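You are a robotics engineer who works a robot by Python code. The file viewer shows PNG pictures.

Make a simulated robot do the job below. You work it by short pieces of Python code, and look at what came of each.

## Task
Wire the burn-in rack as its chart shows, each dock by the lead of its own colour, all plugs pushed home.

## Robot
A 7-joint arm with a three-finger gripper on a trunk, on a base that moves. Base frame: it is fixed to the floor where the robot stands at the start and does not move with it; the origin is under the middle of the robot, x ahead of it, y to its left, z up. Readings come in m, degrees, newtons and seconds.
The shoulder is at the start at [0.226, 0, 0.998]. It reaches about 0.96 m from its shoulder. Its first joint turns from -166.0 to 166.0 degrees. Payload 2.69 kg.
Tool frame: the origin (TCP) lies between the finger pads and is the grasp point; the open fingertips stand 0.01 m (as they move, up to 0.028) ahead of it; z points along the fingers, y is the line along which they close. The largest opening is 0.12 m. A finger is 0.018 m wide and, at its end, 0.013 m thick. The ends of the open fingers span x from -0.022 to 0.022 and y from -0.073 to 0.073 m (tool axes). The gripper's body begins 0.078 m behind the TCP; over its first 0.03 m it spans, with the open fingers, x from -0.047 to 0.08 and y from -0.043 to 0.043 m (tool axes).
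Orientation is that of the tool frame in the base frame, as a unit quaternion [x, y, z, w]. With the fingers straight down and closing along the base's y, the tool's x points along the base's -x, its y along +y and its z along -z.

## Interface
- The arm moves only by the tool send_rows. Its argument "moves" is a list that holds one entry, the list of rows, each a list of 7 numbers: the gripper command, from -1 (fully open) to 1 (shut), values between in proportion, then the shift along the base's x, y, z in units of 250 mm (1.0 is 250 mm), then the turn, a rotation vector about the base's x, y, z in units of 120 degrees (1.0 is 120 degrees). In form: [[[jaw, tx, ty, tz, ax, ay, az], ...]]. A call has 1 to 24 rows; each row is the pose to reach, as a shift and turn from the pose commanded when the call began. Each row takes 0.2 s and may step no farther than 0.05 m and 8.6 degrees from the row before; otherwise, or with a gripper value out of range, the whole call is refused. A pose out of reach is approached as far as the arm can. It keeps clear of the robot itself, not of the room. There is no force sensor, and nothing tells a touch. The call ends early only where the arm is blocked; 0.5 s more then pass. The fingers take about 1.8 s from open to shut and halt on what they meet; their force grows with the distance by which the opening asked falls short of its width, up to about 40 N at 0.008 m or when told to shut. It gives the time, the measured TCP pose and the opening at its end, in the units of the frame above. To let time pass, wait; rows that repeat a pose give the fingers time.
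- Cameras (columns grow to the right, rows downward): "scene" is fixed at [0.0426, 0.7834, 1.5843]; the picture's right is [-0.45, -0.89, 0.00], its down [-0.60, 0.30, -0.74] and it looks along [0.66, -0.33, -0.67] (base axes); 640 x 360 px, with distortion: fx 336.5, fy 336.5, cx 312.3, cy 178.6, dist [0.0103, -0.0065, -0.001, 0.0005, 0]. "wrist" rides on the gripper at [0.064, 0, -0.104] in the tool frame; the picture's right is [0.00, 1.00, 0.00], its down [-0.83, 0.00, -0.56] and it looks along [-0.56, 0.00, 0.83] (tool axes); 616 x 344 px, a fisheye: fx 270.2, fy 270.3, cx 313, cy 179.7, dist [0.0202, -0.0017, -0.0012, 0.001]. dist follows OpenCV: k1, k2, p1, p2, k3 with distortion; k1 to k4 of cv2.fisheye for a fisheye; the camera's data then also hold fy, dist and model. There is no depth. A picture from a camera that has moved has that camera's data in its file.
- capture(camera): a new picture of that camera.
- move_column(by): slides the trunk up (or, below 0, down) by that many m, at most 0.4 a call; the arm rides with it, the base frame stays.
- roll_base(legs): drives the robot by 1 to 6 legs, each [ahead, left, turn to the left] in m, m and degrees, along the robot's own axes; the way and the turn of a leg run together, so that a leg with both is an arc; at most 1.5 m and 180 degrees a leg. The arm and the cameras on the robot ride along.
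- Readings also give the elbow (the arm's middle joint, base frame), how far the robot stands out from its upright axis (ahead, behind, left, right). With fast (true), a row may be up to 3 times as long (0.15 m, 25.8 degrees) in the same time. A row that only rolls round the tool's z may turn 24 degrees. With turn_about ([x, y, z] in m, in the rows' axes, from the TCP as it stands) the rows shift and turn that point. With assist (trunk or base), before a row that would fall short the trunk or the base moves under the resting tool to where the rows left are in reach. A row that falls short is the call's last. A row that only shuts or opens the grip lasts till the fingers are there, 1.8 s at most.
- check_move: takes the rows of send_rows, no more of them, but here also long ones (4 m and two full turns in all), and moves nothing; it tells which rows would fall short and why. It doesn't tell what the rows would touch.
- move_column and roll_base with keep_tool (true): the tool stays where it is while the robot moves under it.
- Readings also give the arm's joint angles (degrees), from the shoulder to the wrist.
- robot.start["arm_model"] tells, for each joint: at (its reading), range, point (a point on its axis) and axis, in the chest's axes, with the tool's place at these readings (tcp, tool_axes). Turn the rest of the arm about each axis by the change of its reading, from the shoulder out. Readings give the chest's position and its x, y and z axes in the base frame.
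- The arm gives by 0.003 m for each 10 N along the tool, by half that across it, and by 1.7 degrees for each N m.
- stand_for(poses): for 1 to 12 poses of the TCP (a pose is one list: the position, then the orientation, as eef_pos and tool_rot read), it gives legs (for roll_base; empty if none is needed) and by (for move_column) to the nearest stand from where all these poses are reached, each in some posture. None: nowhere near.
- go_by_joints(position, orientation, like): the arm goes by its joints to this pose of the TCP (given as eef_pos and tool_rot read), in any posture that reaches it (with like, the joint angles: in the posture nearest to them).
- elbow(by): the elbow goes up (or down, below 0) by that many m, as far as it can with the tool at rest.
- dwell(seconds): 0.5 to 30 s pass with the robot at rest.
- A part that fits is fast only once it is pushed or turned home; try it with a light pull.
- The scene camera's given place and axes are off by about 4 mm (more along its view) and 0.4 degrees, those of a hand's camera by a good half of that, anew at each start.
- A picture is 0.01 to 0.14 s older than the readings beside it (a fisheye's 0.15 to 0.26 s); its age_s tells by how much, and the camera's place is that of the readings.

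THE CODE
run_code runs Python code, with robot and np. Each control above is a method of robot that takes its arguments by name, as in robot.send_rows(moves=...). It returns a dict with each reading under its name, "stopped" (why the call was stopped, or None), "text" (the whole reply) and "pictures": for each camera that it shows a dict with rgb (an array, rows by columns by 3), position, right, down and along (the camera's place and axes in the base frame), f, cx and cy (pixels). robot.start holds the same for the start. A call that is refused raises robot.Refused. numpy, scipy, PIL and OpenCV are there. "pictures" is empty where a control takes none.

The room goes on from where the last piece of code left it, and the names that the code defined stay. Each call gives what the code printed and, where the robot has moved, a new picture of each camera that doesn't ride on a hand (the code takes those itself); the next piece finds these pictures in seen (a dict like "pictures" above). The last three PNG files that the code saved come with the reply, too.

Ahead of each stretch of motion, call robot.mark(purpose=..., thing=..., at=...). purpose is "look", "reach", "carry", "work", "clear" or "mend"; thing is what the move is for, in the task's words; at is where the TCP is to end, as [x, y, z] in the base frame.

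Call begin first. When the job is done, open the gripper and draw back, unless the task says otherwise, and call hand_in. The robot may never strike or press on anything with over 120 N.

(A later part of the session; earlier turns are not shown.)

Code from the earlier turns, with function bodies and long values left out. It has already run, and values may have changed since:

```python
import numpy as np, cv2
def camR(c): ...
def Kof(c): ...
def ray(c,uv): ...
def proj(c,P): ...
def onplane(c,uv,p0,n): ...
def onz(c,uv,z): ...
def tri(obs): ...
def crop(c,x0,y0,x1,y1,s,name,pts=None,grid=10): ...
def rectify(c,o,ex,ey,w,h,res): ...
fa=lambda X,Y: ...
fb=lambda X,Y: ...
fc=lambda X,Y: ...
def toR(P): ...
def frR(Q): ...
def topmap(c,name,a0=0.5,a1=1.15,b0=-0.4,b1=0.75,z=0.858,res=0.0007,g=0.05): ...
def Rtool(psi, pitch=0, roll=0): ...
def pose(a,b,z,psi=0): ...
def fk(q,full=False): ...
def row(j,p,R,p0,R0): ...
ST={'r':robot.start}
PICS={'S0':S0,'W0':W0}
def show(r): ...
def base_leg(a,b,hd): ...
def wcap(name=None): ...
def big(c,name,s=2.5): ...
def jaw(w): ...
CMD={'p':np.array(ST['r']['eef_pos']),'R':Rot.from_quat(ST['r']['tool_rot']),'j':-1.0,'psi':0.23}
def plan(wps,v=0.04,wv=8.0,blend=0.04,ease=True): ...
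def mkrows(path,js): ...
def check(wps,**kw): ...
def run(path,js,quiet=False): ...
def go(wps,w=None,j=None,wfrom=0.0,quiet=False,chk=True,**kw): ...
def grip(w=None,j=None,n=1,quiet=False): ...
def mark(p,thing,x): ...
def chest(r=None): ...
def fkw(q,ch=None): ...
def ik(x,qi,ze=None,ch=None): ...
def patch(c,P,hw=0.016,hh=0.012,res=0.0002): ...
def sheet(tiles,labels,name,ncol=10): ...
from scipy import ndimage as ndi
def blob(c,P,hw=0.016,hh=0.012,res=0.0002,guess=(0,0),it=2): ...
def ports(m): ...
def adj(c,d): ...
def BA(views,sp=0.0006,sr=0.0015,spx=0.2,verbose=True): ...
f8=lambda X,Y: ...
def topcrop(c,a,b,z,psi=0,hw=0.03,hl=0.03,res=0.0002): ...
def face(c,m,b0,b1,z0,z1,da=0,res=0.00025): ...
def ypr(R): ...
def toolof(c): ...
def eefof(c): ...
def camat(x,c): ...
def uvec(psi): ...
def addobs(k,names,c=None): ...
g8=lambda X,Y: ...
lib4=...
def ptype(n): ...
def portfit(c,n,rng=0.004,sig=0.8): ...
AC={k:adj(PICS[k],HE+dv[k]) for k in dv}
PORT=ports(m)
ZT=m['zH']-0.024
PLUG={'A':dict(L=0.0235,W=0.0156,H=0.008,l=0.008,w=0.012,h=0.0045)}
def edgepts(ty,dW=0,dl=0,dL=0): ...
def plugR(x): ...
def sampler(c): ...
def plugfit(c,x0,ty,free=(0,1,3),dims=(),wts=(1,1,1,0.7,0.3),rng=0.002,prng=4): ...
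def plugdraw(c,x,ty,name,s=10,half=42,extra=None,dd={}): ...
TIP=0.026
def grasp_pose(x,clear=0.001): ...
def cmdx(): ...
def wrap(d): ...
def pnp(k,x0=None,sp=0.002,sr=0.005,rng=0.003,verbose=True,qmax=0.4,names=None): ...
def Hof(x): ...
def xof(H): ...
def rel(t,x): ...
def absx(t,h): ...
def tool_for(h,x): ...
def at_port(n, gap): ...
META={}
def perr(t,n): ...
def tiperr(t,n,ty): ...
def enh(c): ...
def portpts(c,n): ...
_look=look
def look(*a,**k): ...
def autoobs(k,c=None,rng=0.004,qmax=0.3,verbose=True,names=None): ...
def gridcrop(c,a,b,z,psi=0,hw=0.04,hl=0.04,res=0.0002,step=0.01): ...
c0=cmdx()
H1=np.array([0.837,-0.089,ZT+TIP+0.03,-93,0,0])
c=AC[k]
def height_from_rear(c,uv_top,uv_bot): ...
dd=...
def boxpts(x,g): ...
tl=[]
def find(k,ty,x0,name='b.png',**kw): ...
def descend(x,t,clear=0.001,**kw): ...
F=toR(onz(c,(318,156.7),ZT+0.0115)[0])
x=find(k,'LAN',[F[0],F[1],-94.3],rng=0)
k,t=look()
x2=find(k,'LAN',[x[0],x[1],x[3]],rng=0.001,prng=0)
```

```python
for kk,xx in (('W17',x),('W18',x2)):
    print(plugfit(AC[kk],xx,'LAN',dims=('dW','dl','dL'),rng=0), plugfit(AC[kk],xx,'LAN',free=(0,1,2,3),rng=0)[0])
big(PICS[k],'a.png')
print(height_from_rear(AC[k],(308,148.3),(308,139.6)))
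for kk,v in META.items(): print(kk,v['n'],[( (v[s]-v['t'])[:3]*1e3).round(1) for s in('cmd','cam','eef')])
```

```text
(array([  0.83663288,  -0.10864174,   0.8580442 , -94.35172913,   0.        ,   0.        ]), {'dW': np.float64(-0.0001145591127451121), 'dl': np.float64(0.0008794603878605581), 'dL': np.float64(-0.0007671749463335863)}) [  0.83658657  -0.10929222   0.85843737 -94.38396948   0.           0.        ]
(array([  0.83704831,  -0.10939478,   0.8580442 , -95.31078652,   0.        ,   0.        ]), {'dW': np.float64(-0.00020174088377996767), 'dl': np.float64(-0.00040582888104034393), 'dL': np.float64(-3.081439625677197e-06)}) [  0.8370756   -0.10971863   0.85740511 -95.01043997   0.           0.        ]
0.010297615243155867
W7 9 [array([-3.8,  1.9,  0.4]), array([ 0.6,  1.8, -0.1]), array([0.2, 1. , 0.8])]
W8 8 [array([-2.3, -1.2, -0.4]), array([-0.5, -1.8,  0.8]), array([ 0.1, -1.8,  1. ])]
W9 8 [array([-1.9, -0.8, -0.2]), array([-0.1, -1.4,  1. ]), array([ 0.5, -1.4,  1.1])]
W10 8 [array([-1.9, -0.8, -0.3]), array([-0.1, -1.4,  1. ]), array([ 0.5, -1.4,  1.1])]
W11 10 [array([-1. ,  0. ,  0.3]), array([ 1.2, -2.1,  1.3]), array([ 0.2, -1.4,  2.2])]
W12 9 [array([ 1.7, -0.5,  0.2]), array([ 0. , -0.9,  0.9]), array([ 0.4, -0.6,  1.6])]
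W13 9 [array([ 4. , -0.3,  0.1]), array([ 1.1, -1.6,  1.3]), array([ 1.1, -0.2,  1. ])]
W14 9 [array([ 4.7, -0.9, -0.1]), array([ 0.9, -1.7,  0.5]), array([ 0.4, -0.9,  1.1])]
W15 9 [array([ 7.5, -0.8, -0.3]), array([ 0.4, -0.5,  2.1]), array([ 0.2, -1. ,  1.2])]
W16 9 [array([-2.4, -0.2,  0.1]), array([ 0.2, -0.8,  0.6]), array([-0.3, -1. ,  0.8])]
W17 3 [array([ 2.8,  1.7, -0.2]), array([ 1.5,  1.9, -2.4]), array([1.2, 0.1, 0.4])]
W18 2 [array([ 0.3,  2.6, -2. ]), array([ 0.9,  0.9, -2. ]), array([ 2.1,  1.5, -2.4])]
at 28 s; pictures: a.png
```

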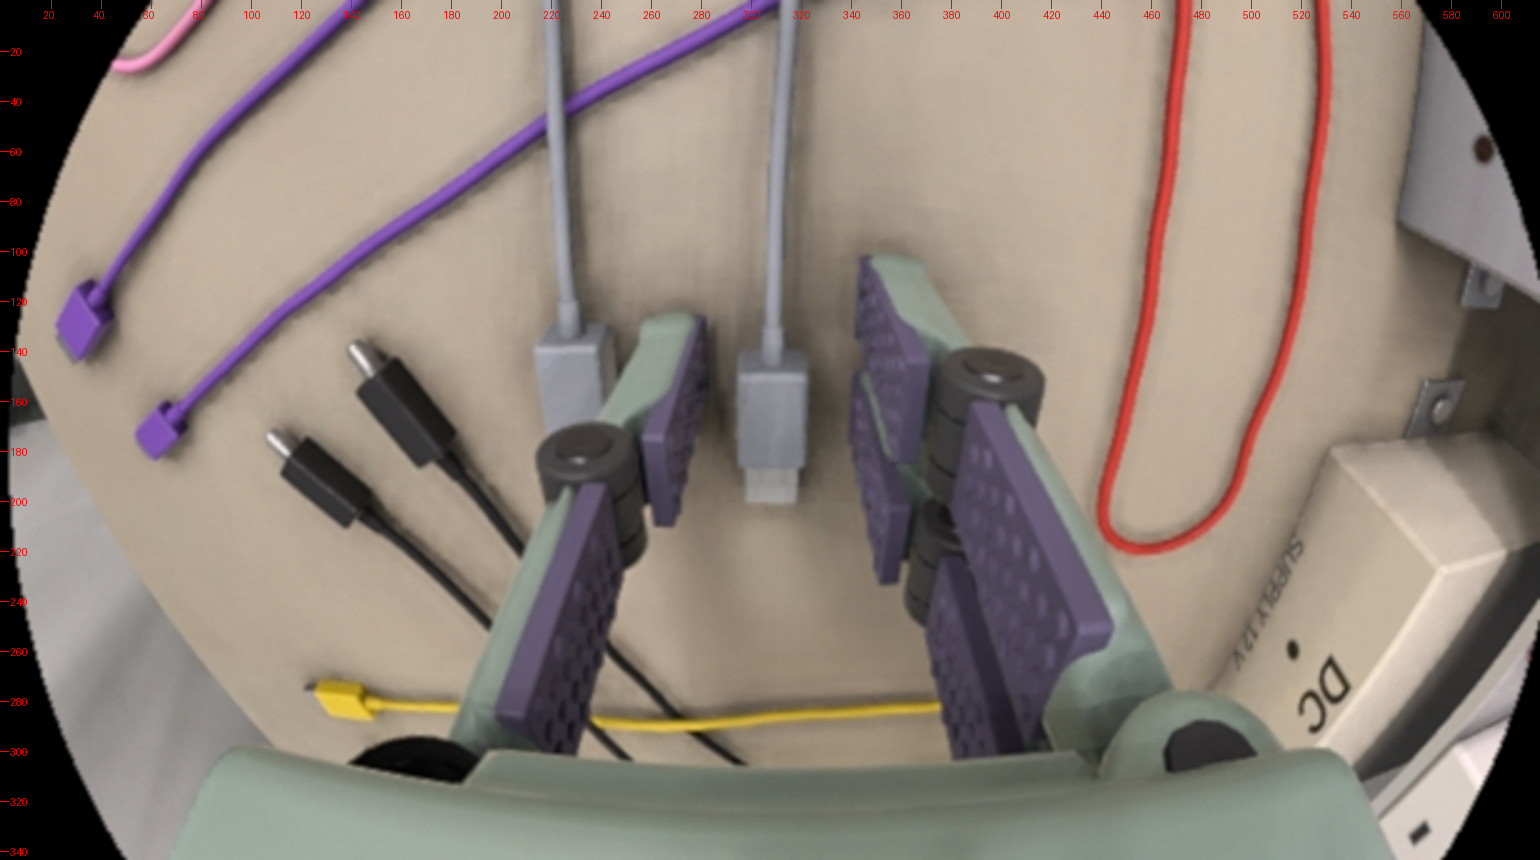

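```python
I=PICS['W17']['rgb'].astype(float).max(2)+PICS['W1']['rgb'].astype(float).max(2)
VAL=ndi.binary_erosion(ndi.binary_fill_holes(ndi.binary_closing(np.pad(I>30,5,mode='edge'),iterations=2)),iterations=3)[5:-5,5:-5]
yy,xx=np.mgrid[:344,:616]; rr=np.hypot(xx-313,yy-179.7); print(rr[~VAL&(yy<290)].min(),rr[VAL].max())
VAL=(rr<301)
lib4=lib4.replace("sel=(abs(Bd-d0[0])<w/2+mg)&(abs(Zd-d0[1])<h/2+mg)","sel=(abs(Bd-d0[0])<w/2+mg)&(abs(Zd-d0[1])<h/2+mg)&VAL[v0:v1,u0:u1]").replace("if not(6<uc[0]<W-6 and 6<uc[1]<H-6)","if not(6<uc[0]<W-6 and 6<uc[1]<H-6) or np.hypot(uc[0]-313,uc[1]-179.7)>299").replace("def autoobs(k,","def _autoobs(k,")
open('lib4.py','w').write(lib4); exec(lib4)
print(portfit(AC['W18'],'hDC',0.004),proj(AC['W18'],frR(PORT['hDC'])))
t=pnp('W18',x0=t,rng=0.005); t=pnp('W18',x0=t,rng=0.0015)
x2=find('W18','LAN',[x[0],x[1],x[3]],rng=0.001,prng=0,name=None)
```

```text
307.6060630091676 310.3947325583989
None [[592.87536859  58.42560981]]
W18 sDC(0.0,0.0 q0.09) white(-0.0,-0.0 q0.07)
W18 n 2 rms 0.01 tool [  0.8413  -0.088    0.8811 -94.2826   0.192    0.2941] cmd-true [ 0.31  2.61 -1.97 -0.21 -0.19 -0.29] cam-true [ 0.87  0.92 -2.    0.13 -0.22 -0.11] eef-true [ 2.09  1.52 -2.37 -0.14 -0.3   0.05]
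W18 sDC(0.0,0.0 q0.09) white(-0.0,-0.0 q0.07)
W18 n 2 rms 0.01 tool [  0.8413  -0.088    0.8811 -94.2825   0.1921   0.2941] cmd-true [ 0.31  2.61 -1.97 -0.21 -0.19 -0.29] cam-true [ 0.87  0.92 -2.    0.13 -0.22 -0.11] eef-true [ 2.09  1.52 -2.37 -0.14 -0.3   0.05]
plug [  0.8371  -0.1093   0.858  -95.0313   0.       0.    ] in hand mm [ 21.48  -2.7  -23.09] [-0.75 -0.19 -0.3 ]
at 28 s; pictures: none, as the robot has not moved
```

```python
VAL=(rr<308.5); lib4=lib4.replace(">299",">305.5"); open('lib4.py','w').write(lib4); exec(lib4)
t=pnp('W18',x0=t,rng=0.002)
x2=find('W18','LAN',[x[0],x[1],x[3]],rng=0.001,prng=0,name=None)
```

```text
W18 hDC(-0.5,0.2 q0.12) sDC(0.0,0.0 q0.09) white(-0.0,-0.0 q0.07)
W18 n 3 rms 0.06 tool [  0.8406  -0.0878   0.8813 -94.1946   0.1688   0.2793] cmd-true [ 0.95  2.38 -2.25 -0.3  -0.17 -0.28] cam-true [ 1.51  0.69 -2.28  0.05 -0.2  -0.1 ] eef-true [ 2.72  1.29 -2.65 -0.23 -0.28  0.07]
plug [  0.8365  -0.1092   0.858  -94.881    0.       0.    ] in hand mm [ 21.66  -2.7  -23.35] [-0.69 -0.17 -0.28]
at 28 s; pictures: none, as the robot has not moved
```

```python
grip(w=0.005)
k,t=look(guess=t); x3=find(k,'LAN',[x2[0]+0.002,x2[1],t[3]-0.5],rng=0.001,prng=0)
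HOLD=rel(t,x3); HOLD[5]=0; print(HOLD)
```

```text
t 28.8 tcp [ 0.8433 -0.0866  0.8788] ypr [-94.43   0.11   0.35] w 0.0154 q [87.7, 106.9, -85.4, 105.8, 107.5, -89.5, 112.6] elb [ 0.491 -0.168  1.106] stop None
W19 sDC(-0.0,-0.1 q0.10) white(0.1,0.1 q0.06)
W19 n 2 rms 0.01 tool [  0.8409  -0.0883   0.8785 -94.327    0.0366   0.1248] cmd-true [ 0.74  2.96  0.64 -0.16 -0.04 -0.12] cam-true [ 1.22  1.23  0.81  0.18 -0.07  0.08] eef-true [ 2.48  1.78  0.34 -0.1  -0.14  0.22]
plug [  0.8379  -0.1097   0.858  -97.0628   0.       0.    ] in hand mm [ 21.55  -1.41 -20.43] [-2.74 -0.03 -0.13]
[ 0.02154873 -0.0014092  -0.02042698 -2.73590225 -0.03057677  0.        ]
at 29 s; pictures: scene, b.png
```

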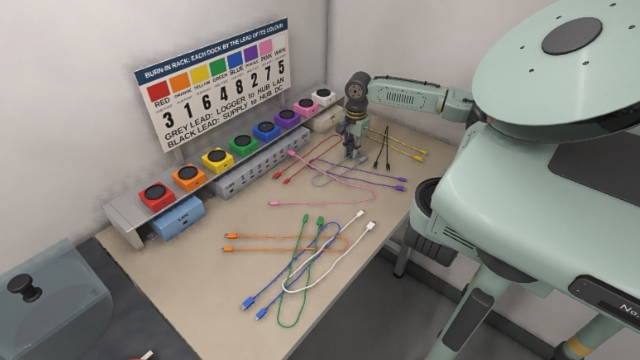

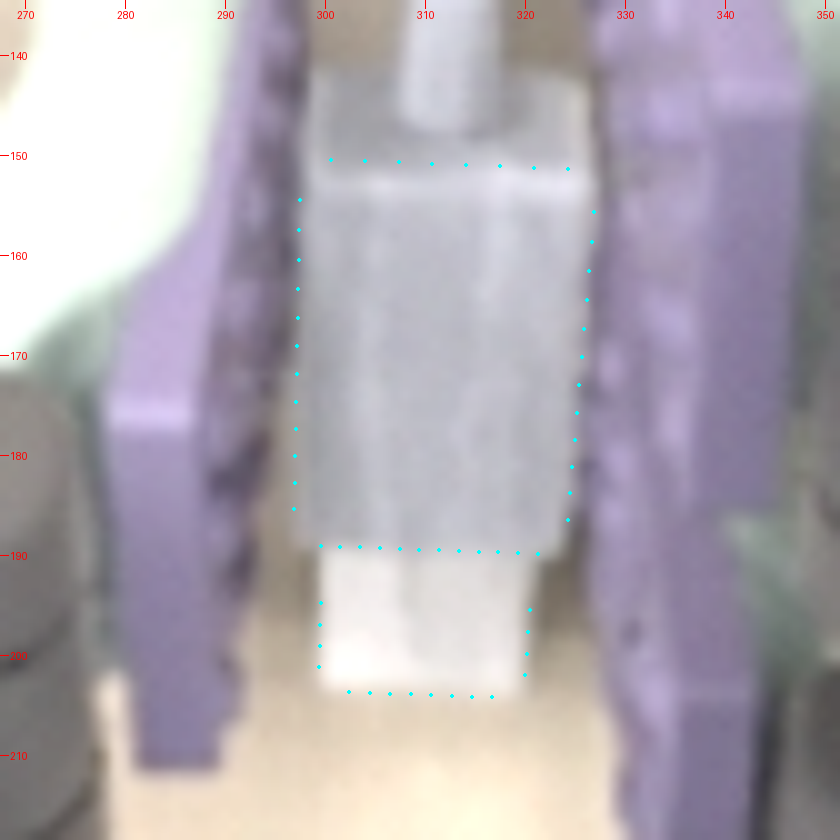

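```python
def look(*a,dw=True,**k):
    if dw:
        r=robot.dwell(seconds=0.5); ST['r']=r
    return _look(*a,**k)
def scene(name='s.png',**kw):
    S=robot.capture(camera='scene')['pictures']['scene']; topmap(S,name,z=0.855,**kw); return S
Tp=tool_for(HOLD,at_port('hLAN',0.0115+0.006)); print(Tp)
mark('carry','grey lead, first plug to hub LAN',Tp)
c0=cmdx()
go([c0+[0.002,-0.02,0.035,0,0,0],(0.865,-0.235,0.965,-85,0,0),(0.875,-0.225,1.06,-65,0,0)],v=0.035,blend=0.05)
S=scene()
```

```text
[ 0.96435957  0.30926578  0.89668958  2.73590264  0.03054192 -0.0014595 ]
t 31.2 tcp [ 0.8759 -0.2252  1.0606] ypr [-64.96  -0.17   0.19] w 0.0154 q [75.6, 115.6, -80.1, 59.9, 108.5, -110.4, 54.5] elb [ 0.551 -0.128  1.158] stop None
at 31 s; pictures: scene, s.png
```

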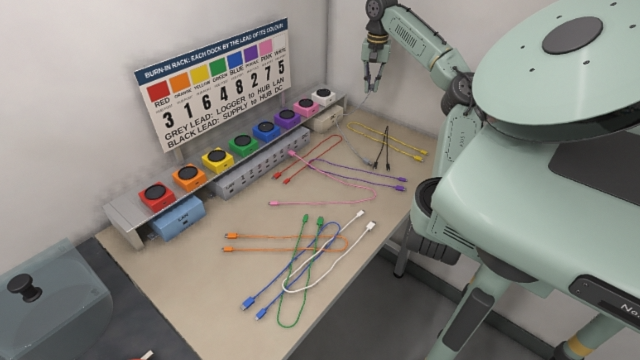

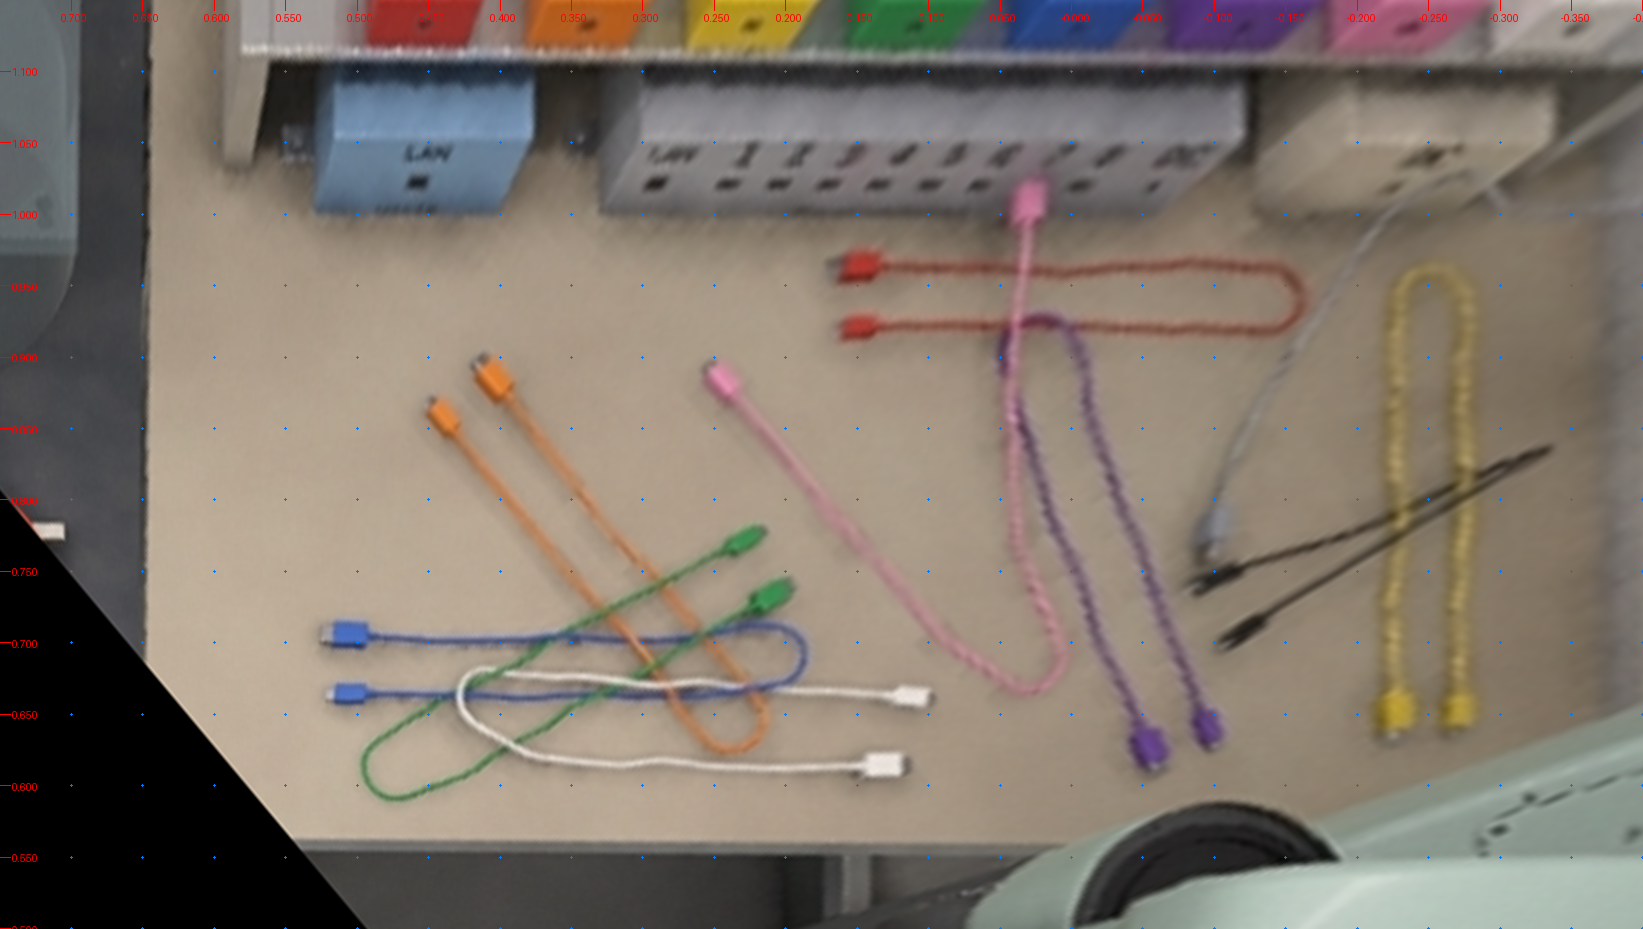

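```python
OFF=np.array([0.0,-0.0005,0.0,-0.4,0,0])
Tc=Tp+OFF
go([(0.86,-0.05,1.04,-30,0,0),(0.87,0.20,0.95,0,0,0),Tc+[-0.03,-0.003,0.002,0,0,0],Tc],v=0.035,blend=0.06)
EXC={'h7','hLAN'}
k,t=look(); e=tiperr(t,'hLAN','LAN')
def showplug(k,t,n,ty,name='b.png'): plugdraw(enh(AC[k]),absx(t,HOLD),ty,name,extra=portpts(AC[k],n))
showplug(k,t,'hLAN','LAN'); big(PICS[k],'a.png'); S=scene()
```

```text
t 36.4 tcp [0.9647 0.3105 0.8966] ypr [ 2.06 -0.03  0.11] w 0.0154 q [32.1, 108.0, -87.9, 90.9, 108.1, -91.7, 56.6] elb [0.75  0.018 1.11 ] stop None
W20 lLAN(0.1,0.1 q0.10) h1(-0.1,0.1 q0.20) red(0.0,-0.1 q0.20) h2(0.1,-0.0 q0.10) h3(-0.1,-0.0 q0.11) h4(-0.3,-0.1 q0.12) h5(-0.5,-0.2 q0.14) h6(-0.7,-0.3 q0.14) h8(-1.5,-0.6 q0.30)
W20 n 9 rms 0.10 tool [0.9649 0.3112 0.8949 2.4691 0.2763 0.1416] cmd-true [-0.51 -2.4   1.81 -0.13 -0.25 -0.14] cam-true [-0.88 -1.36  1.13 -0.09 -0.18 -0.09] eef-true [-0.32 -0.98  1.92 -0.41 -0.25 -0.03]
tip vs hLAN a -5.40  b 1.80  z -1.67 mm  ypr [-0.27  0.24  0.15]
at 37 s; pictures: scene, b.png, a.png, s.png
```

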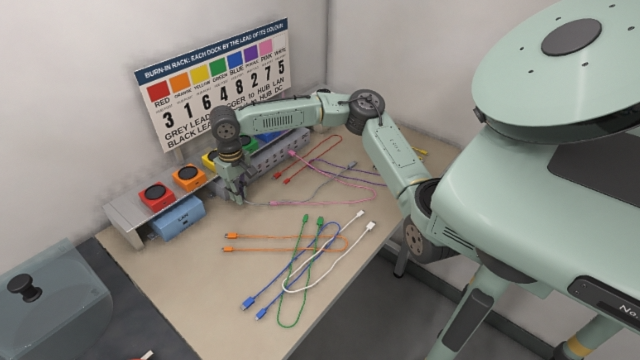

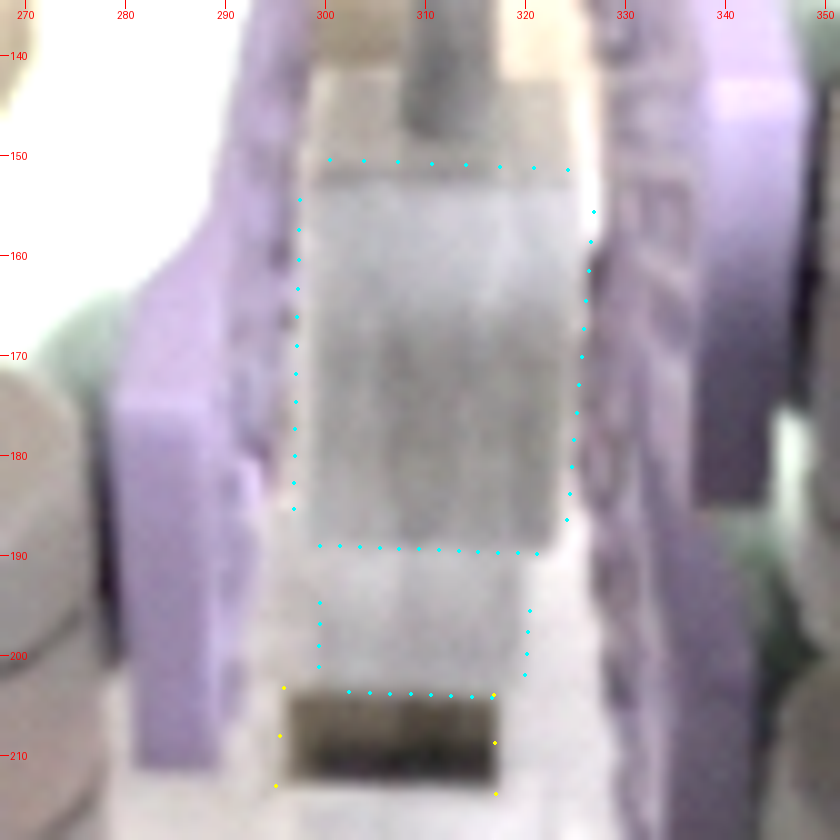

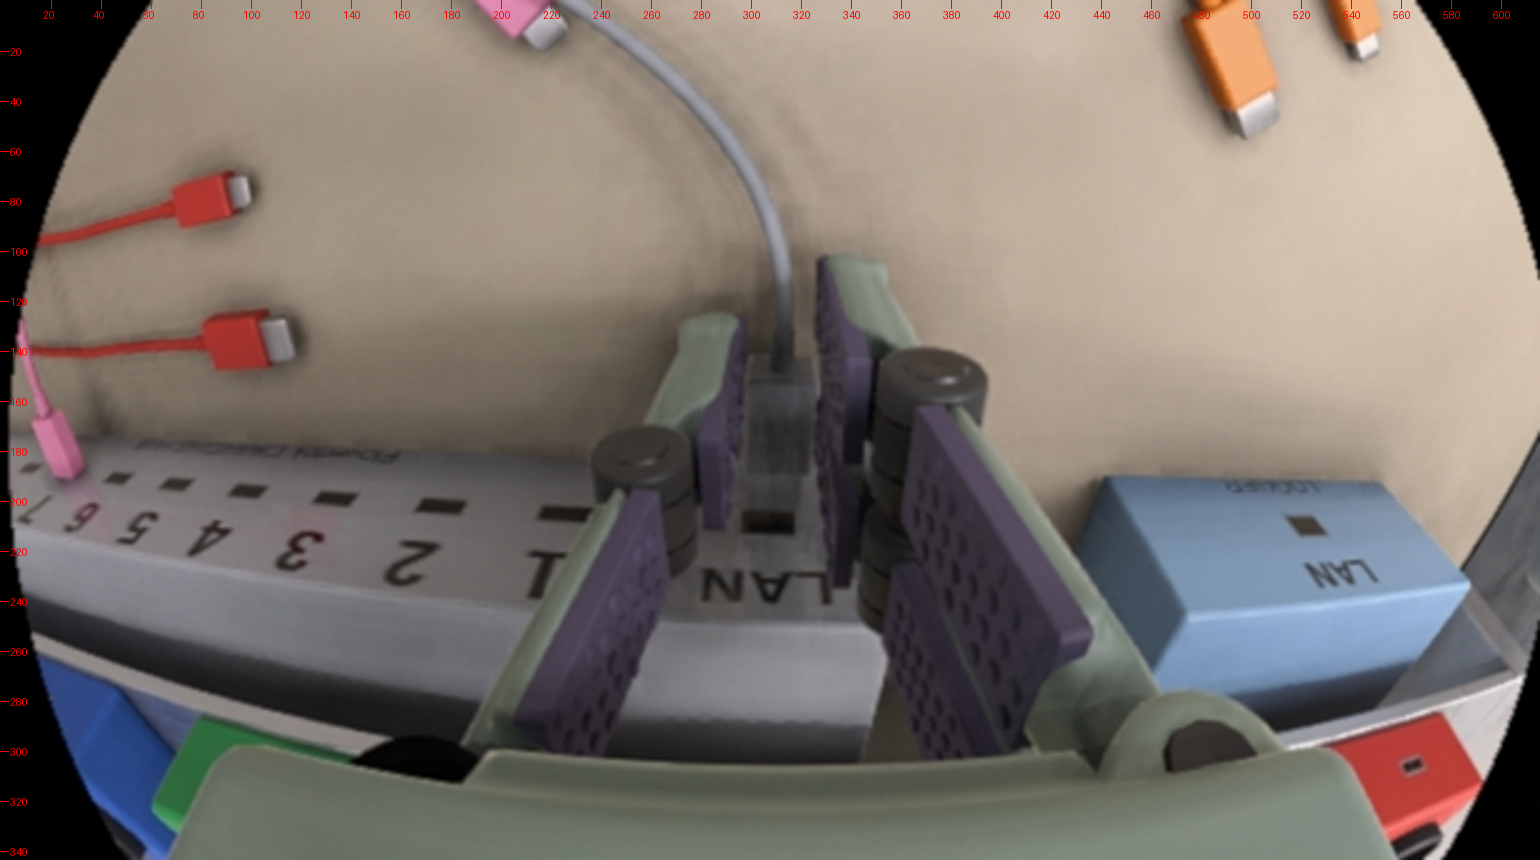

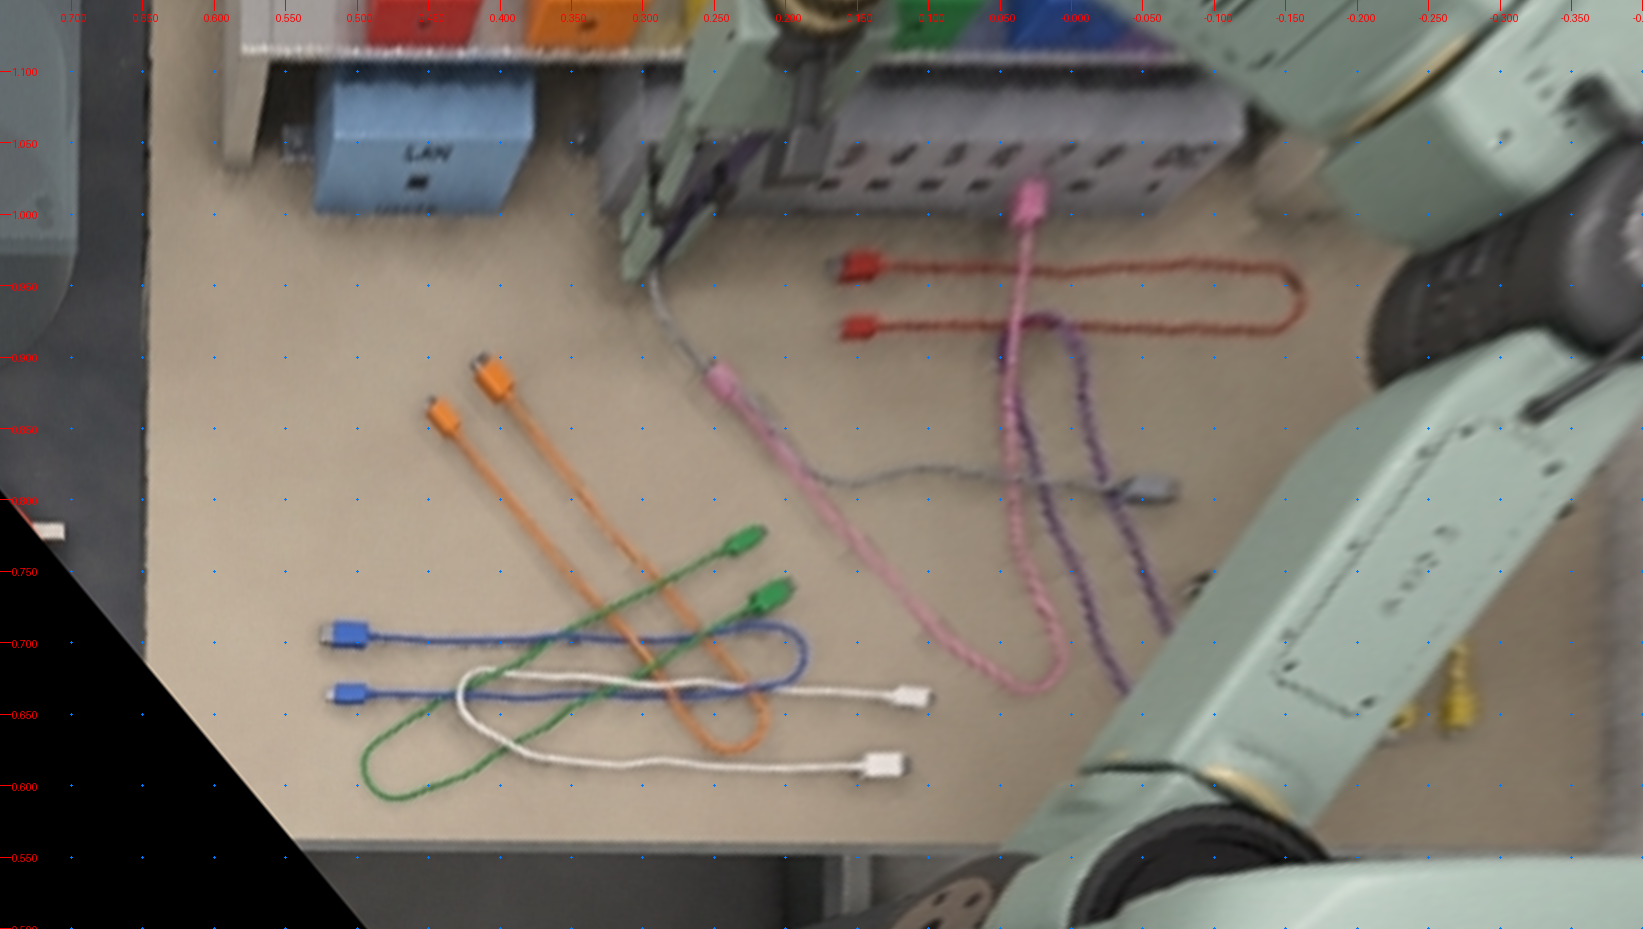

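```python
mark('work','grey lead, first plug into hub LAN',Tp+[0.0175,0,0,0,0,0])
def trim(e,to=-0.0015):
    return go([cmdx()+[to-e[0],-e[1],-e[2],0,0,0]],v=0.003,ease=False,chk=False)
trim(e); k,t=look(); e=tiperr(t,'hLAN','LAN'); showplug(k,t,'hLAN','LAN')
```

```text
t 37.5 tcp [0.9676 0.3065 0.8975] ypr [ 2.06 -0.03  0.11] w 0.0154 q [32.1, 108.0, -87.7, 90.0, 108.1, -92.1, 55.8] elb [0.753 0.019 1.108] stop None
W21 lLAN(0.1,-0.0 q0.09) red(-0.0,-0.1 q0.18) h2(0.0,0.1 q0.08) h3(0.1,0.1 q0.11) h4(-0.1,0.1 q0.12) h5(-0.4,-0.0 q0.14) h6(-0.2,-0.1 q0.14) h8(-0.6,-0.2 q0.32)
W21 n 8 rms 0.08 tool [0.9689 0.3082 0.897  2.5064 0.3487 0.1782] cmd-true [-0.68 -1.27  1.38 -0.17 -0.32 -0.18] cam-true [ 0.72 -0.13  0.04 -0.1  -0.24 -0.1 ] eef-true [-1.3  -1.77  0.52 -0.44 -0.32 -0.07]
tip vs hLAN a -1.31  b -1.09  z 0.47 mm  ypr [-0.23  0.31  0.19]
at 38 s; pictures: scene, b.png
```

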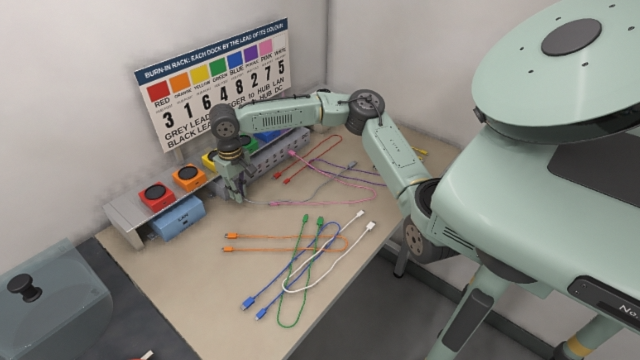

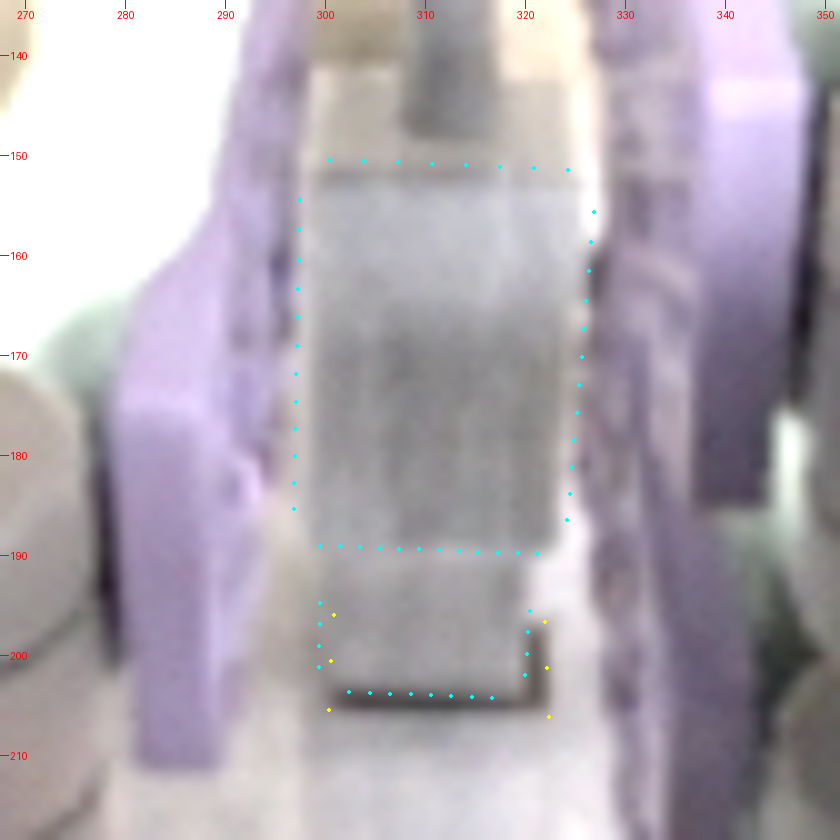

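```python
def enter(e,depth=0.005,g=0.75):
    c0=cmdx(); d=np.array([0,-g*e[1],-g*e[2],0,0,0])
    path=[c0+d+[max(0,-e[0]-0.001),0,0,0,0,0]]
    n=int(np.ceil((depth+0.001)/0.002))
    for i in range(1,n+1): path.append(path[0]+(c0+d+[depth-e[0],0,0,0,0,0]-path[0])*i/n)
    return run(np.array(path),[CMD['j']]*len(path))
enter(e); k,t=look(); e=tiperr(t,'hLAN','LAN'); showplug(k,t,'hLAN','LAN')
```

```text
t 39.2 tcp [0.9733 0.3078 0.8986] ypr [ 2.31 -0.03  0.11] w 0.0154 q [31.5, 107.7, -87.9, 88.7, 107.8, -92.3, 55.2] elb [0.753 0.023 1.11 ] stop None
W22 lLAN(0.0,-0.1 q0.10) red(-0.0,0.0 q0.16) h2(-0.0,-0.0 q0.10) h3(0.1,0.1 q0.08) h4(-0.0,0.0 q0.13) h5(-0.2,-0.1 q0.14) h6(0.1,-0.1 q0.15) h8(0.1,-0.2 q0.30)
W22 n 8 rms 0.06 tool [0.9738 0.309  0.8971 2.5878 0.2519 0.2408] cmd-true [ 0.76 -1.21  0.9  -0.25 -0.22 -0.24] cam-true [ 0.96 -0.41  0.93 -0.06 -0.14 -0.08] eef-true [-0.37 -1.21  1.4  -0.28 -0.23 -0.13]
tip vs hLAN a 3.52  b -0.27  z 0.53 mm  ypr [-0.15  0.21  0.25]
at 40 s; pictures: scene, b.png
```

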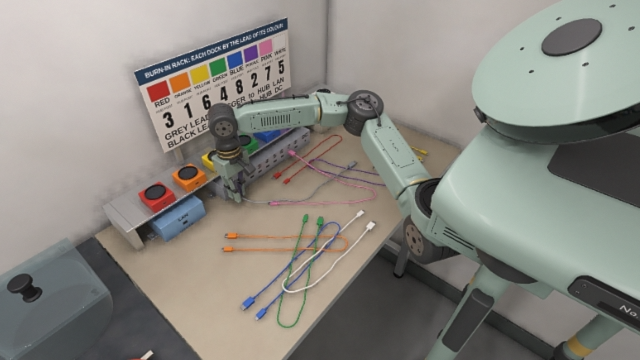

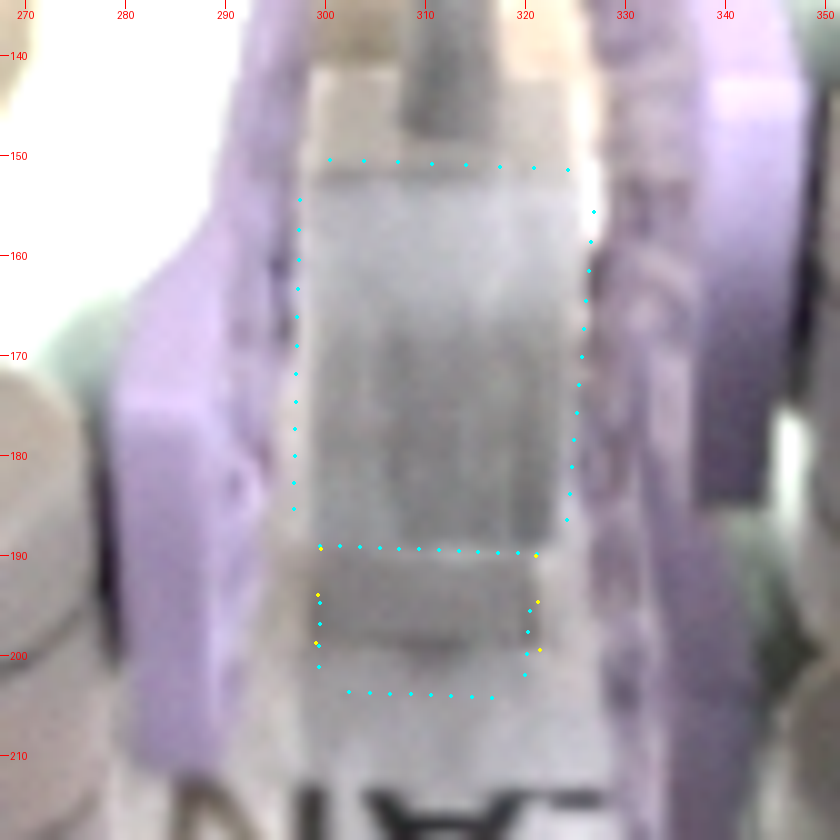

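```python
def push(d,db=0,dz=0,v=0.003): return go([cmdx()+[d,db,dz,0,0,0]],v=v,ease=False,chk=False)
push(0.014,0,-0.0003); k,t=look(); e=tiperr(t,'hLAN','LAN'); showplug(k,t,'hLAN','LAN'); print(ST['r']['chest axes'])
```

```text
t 41.0 tcp [0.9823 0.3074 0.8986] ypr [2.42 1.06 0.01] w 0.0154 q [29.9, 107.1, -88.3, 85.5, 107.8, -93.6, 53.4] elb [0.759 0.03  1.101] stop None
W23 lLAN(0.1,-0.0 q0.11) h1(-0.3,0.1 q0.35) red(0.0,-0.1 q0.16) h2(0.2,0.0 q0.09) h3(0.1,0.0 q0.11) h4(-0.1,0.0 q0.14) h5(-0.2,-0.1 q0.14) h6(-0.1,-0.1 q0.15)
W23 n 8 rms 0.15 tool [ 0.9821  0.3095  0.8971  2.6778 -0.7626  0.1143] cmd-true [ 6.48 -1.7   0.61 -0.34  0.79 -0.12] cam-true [ 0.27 -0.   -0.31  0.01 -0.16 -0.09] eef-true [ 0.29 -2.17  1.41 -0.26 -0.29 -0.11]
tip vs hLAN a 11.44  b 0.22  z -0.06 mm  ypr [-0.06 -0.8   0.08]
[[0.9225, 0.3861, 0.0014], [-0.3861, 0.9225, 0.0001], [-0.0012, -0.0006, 1.0]]
at 42 s; pictures: scene, b.png
```

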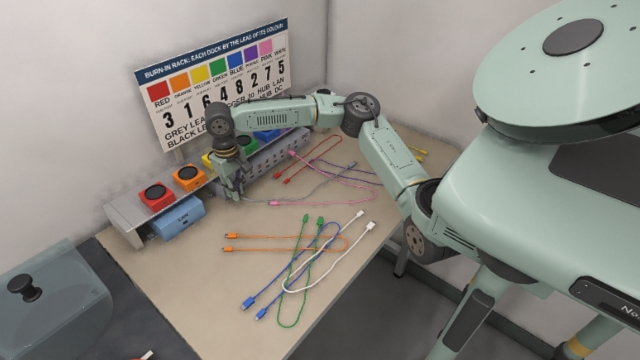

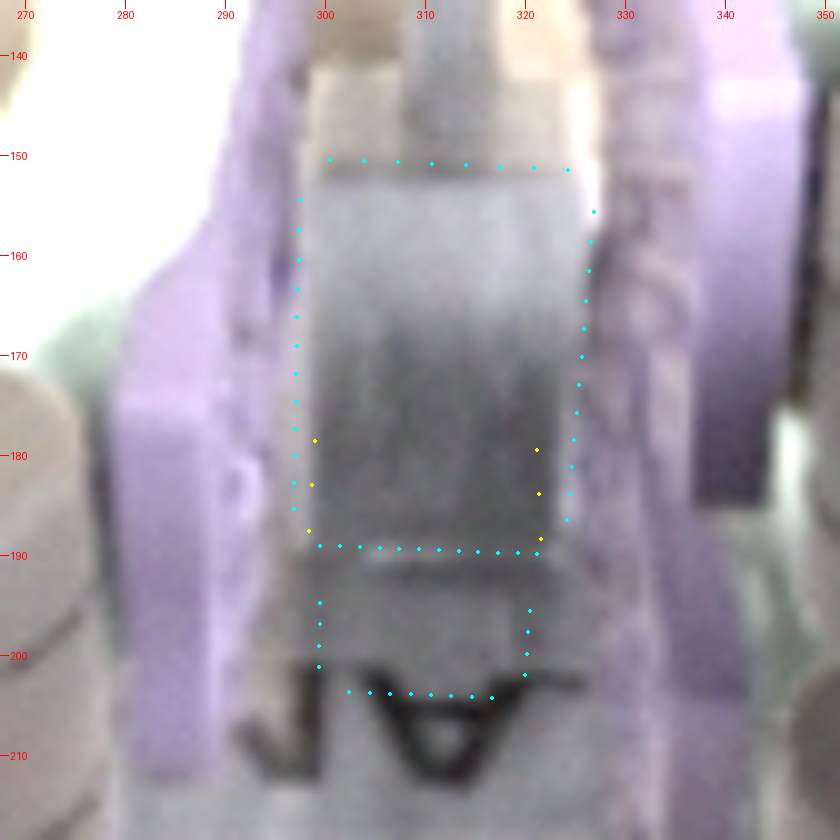

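```python
def pull(t,to=-0.0028):
    d=wrap(cmdx()-t); return go([cmdx()+[to-d[0],0,0,0,0,0]],v=0.005,ease=False,chk=False)
e0=e.copy(); pull(t); k,t=look(); e=tiperr(t,'hLAN','LAN')
assert e0[0]-e[0]<0.0005
c0=cmdx()
mark('clear','grey lead, first plug',c0+[-0.004,0,0.03,0,0,0])
grip(w=0.030,quiet=True)
H1=np.array([0.807,-0.038,ZT+TIP+0.028,-92,0,0])
mark('reach','grey lead, second plug',H1-[0,0,0.028,0,0,0])
go([c0+[-0.003,0,0.04,0,0,0],(0.90,0.18,0.95,-25,0,0),H1+[0,0.005,0.03,0,0,0],H1],w=0.031,blend=0.035)
k,t=look(); big(PICS[k],'a.png'); crop(enh(PICS[k]),265,105,360,200,10,'b.png')
```

```text
t 42.2 tcp [0.9805 0.3085 0.8979] ypr [ 2.31 -0.44  0.37] w 0.0154 q [31.1, 107.2, -87.7, 87.8, 106.9, -92.3, 54.6] elb [0.754 0.024 1.108] stop None
W24 lLAN(0.1,0.0 q0.10) h1(-0.3,0.1 q0.35) red(0.0,-0.1 q0.17) h2(0.2,0.0 q0.11) h3(0.2,0.1 q0.09) h4(-0.0,0.0 q0.13) h5(-0.3,-0.0 q0.16) h6(-0.1,-0.2 q0.17)
W24 n 8 rms 0.18 tool [0.9811 0.3093 0.8963 2.5331 0.7308 0.3562] cmd-true [-1.85 -1.47  1.37 -0.2  -0.7  -0.36] cam-true [ 0.84 -2.39  0.59 -0.11 -0.18 -0.12] eef-true [-0.66 -0.8   1.46 -0.22 -0.29  0.01]
tip vs hLAN a 11.01  b 0.02  z 0.04 mm  ypr [-0.2   0.68  0.39]
t 46.8 tcp [ 0.8067 -0.0376  0.9054] ypr [-91.88   0.32   0.06] w 0.0312 q [90.6, 106.1, -77.8, 115.3, 110.0, -93.6, 118.5] elb [ 0.475 -0.172  1.103] stop None
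W25 hDC(0.0,-0.0 q0.08) sDC(-0.6,-0.3 q0.12) pink(-0.0,0.0 q0.12) h8(-0.0,0.0 q0.11)
W25 n 4 rms 0.05 tool [  0.8052  -0.0395   0.9046 -91.5338  -0.1164   0.1054] cmd-true [ 1.84  1.47  1.74 -0.47  0.12 -0.11] cam-true [ 1.32  1.28 -0.23 -0.13 -0.04 -0.14] eef-true [ 1.62  2.11  0.85 -0.35 -0.11  0.02]
at 47 s; pictures: scene, a.png, b.png
```

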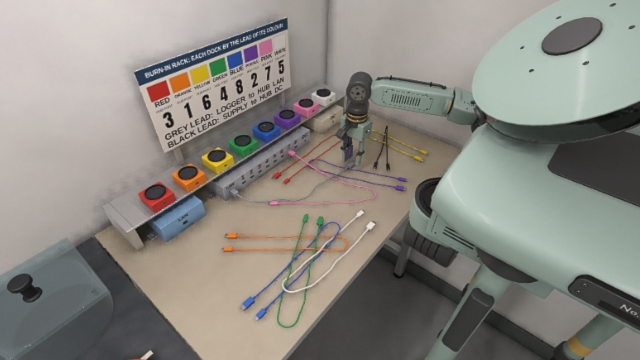

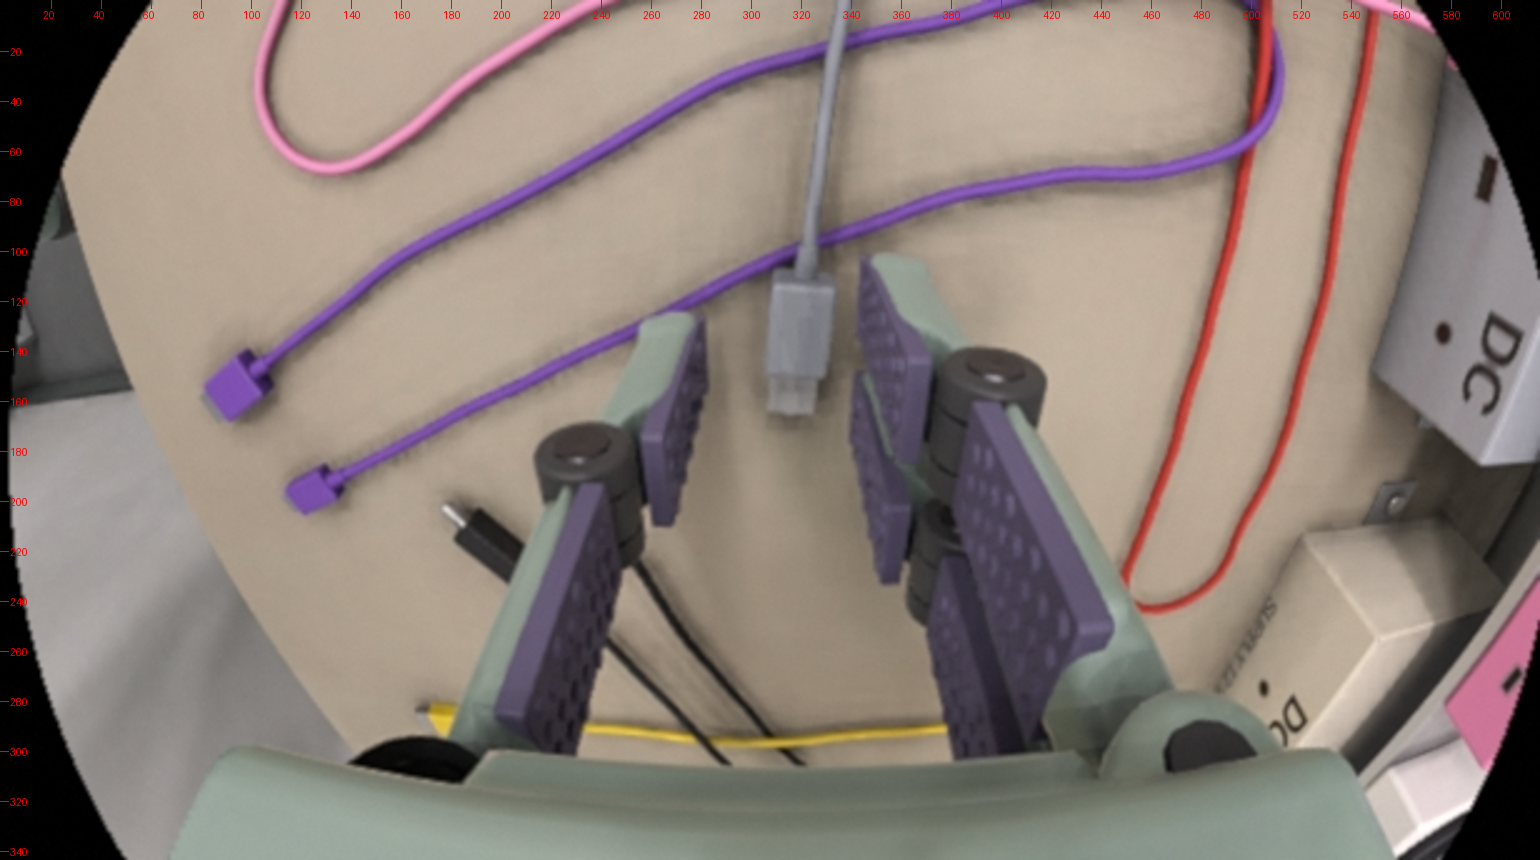

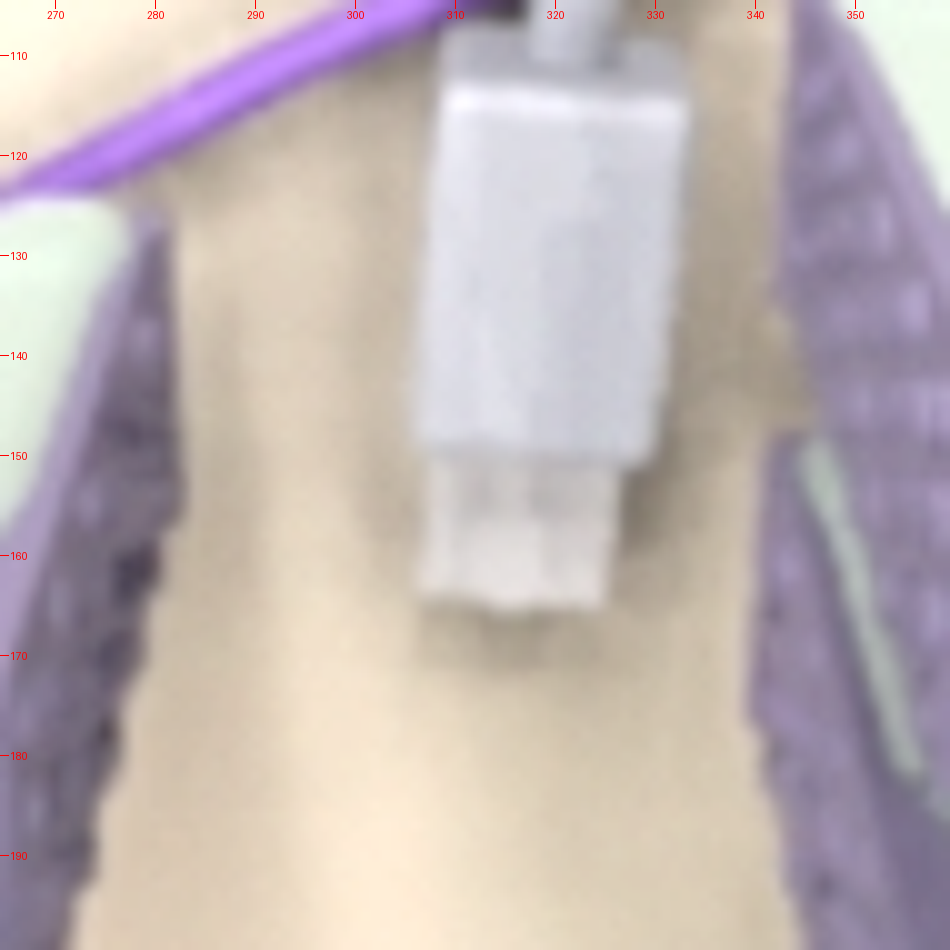

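```python
def avgcap(n=6,cam='wrist'):
    cs=[robot.capture(camera=cam)['pictures'][cam] for _ in range(n)]; o=dict(cs[-1]); o['rgb']=np.mean([c['rgb'].astype(float) for c in cs],0).round().astype(np.uint8); return o
A=avgcap(); ca=dict(AC[k]); ca['rgb']=A['rgb']
F=toR(onz(ca,(317.5,150),ZT+0.0115)[0]); x=find(k,'LAN',[F[0],F[1],-96],rng=0,name=None)
def stretch(a): 
    a=a.astype(float); lo,hi=np.percentile(a,[1,99.5]); return (255*np.clip((a-lo)/(hi-lo),0,1)).astype(np.uint8)
tl=[stretch(topcrop(ca,x[0],x[1],ZT+0.0115,x[3],0.014,0.026,0.00008)),stretch(topcrop(AC['W17'],0.8366,-0.1095,ZT+0.0115,-94.3,0.014,0.026,0.00008)),stretch(topcrop(AC['W18'],0.8365,-0.1092,ZT+0.0115,-94.9,0.014,0.026,0.00008)),stretch(topcrop(AC['W19'],0.8379,-0.1097,ZT+0.0115,-97,0.014,0.026,0.00008))]
sheet(tl,['second now','first W17','first W18','first W19'],'a.png',4)
sheet([stretch(patch(AC[kk],PORT[n],0.012,0.010,0.00006)) for kk,n in [('W4','hLAN'),('W20','hLAN'),('W20','lLAN'),('W22','lLAN')]],['','','',''],'b.png',4)
```

```text
plug [  0.8077  -0.0504   0.858  -96.5788   0.       0.    ] in hand mm [ 10.92   2.7  -46.49] [-5.04  0.13 -0.09]
at 47 s; pictures: a.png, b.png
```

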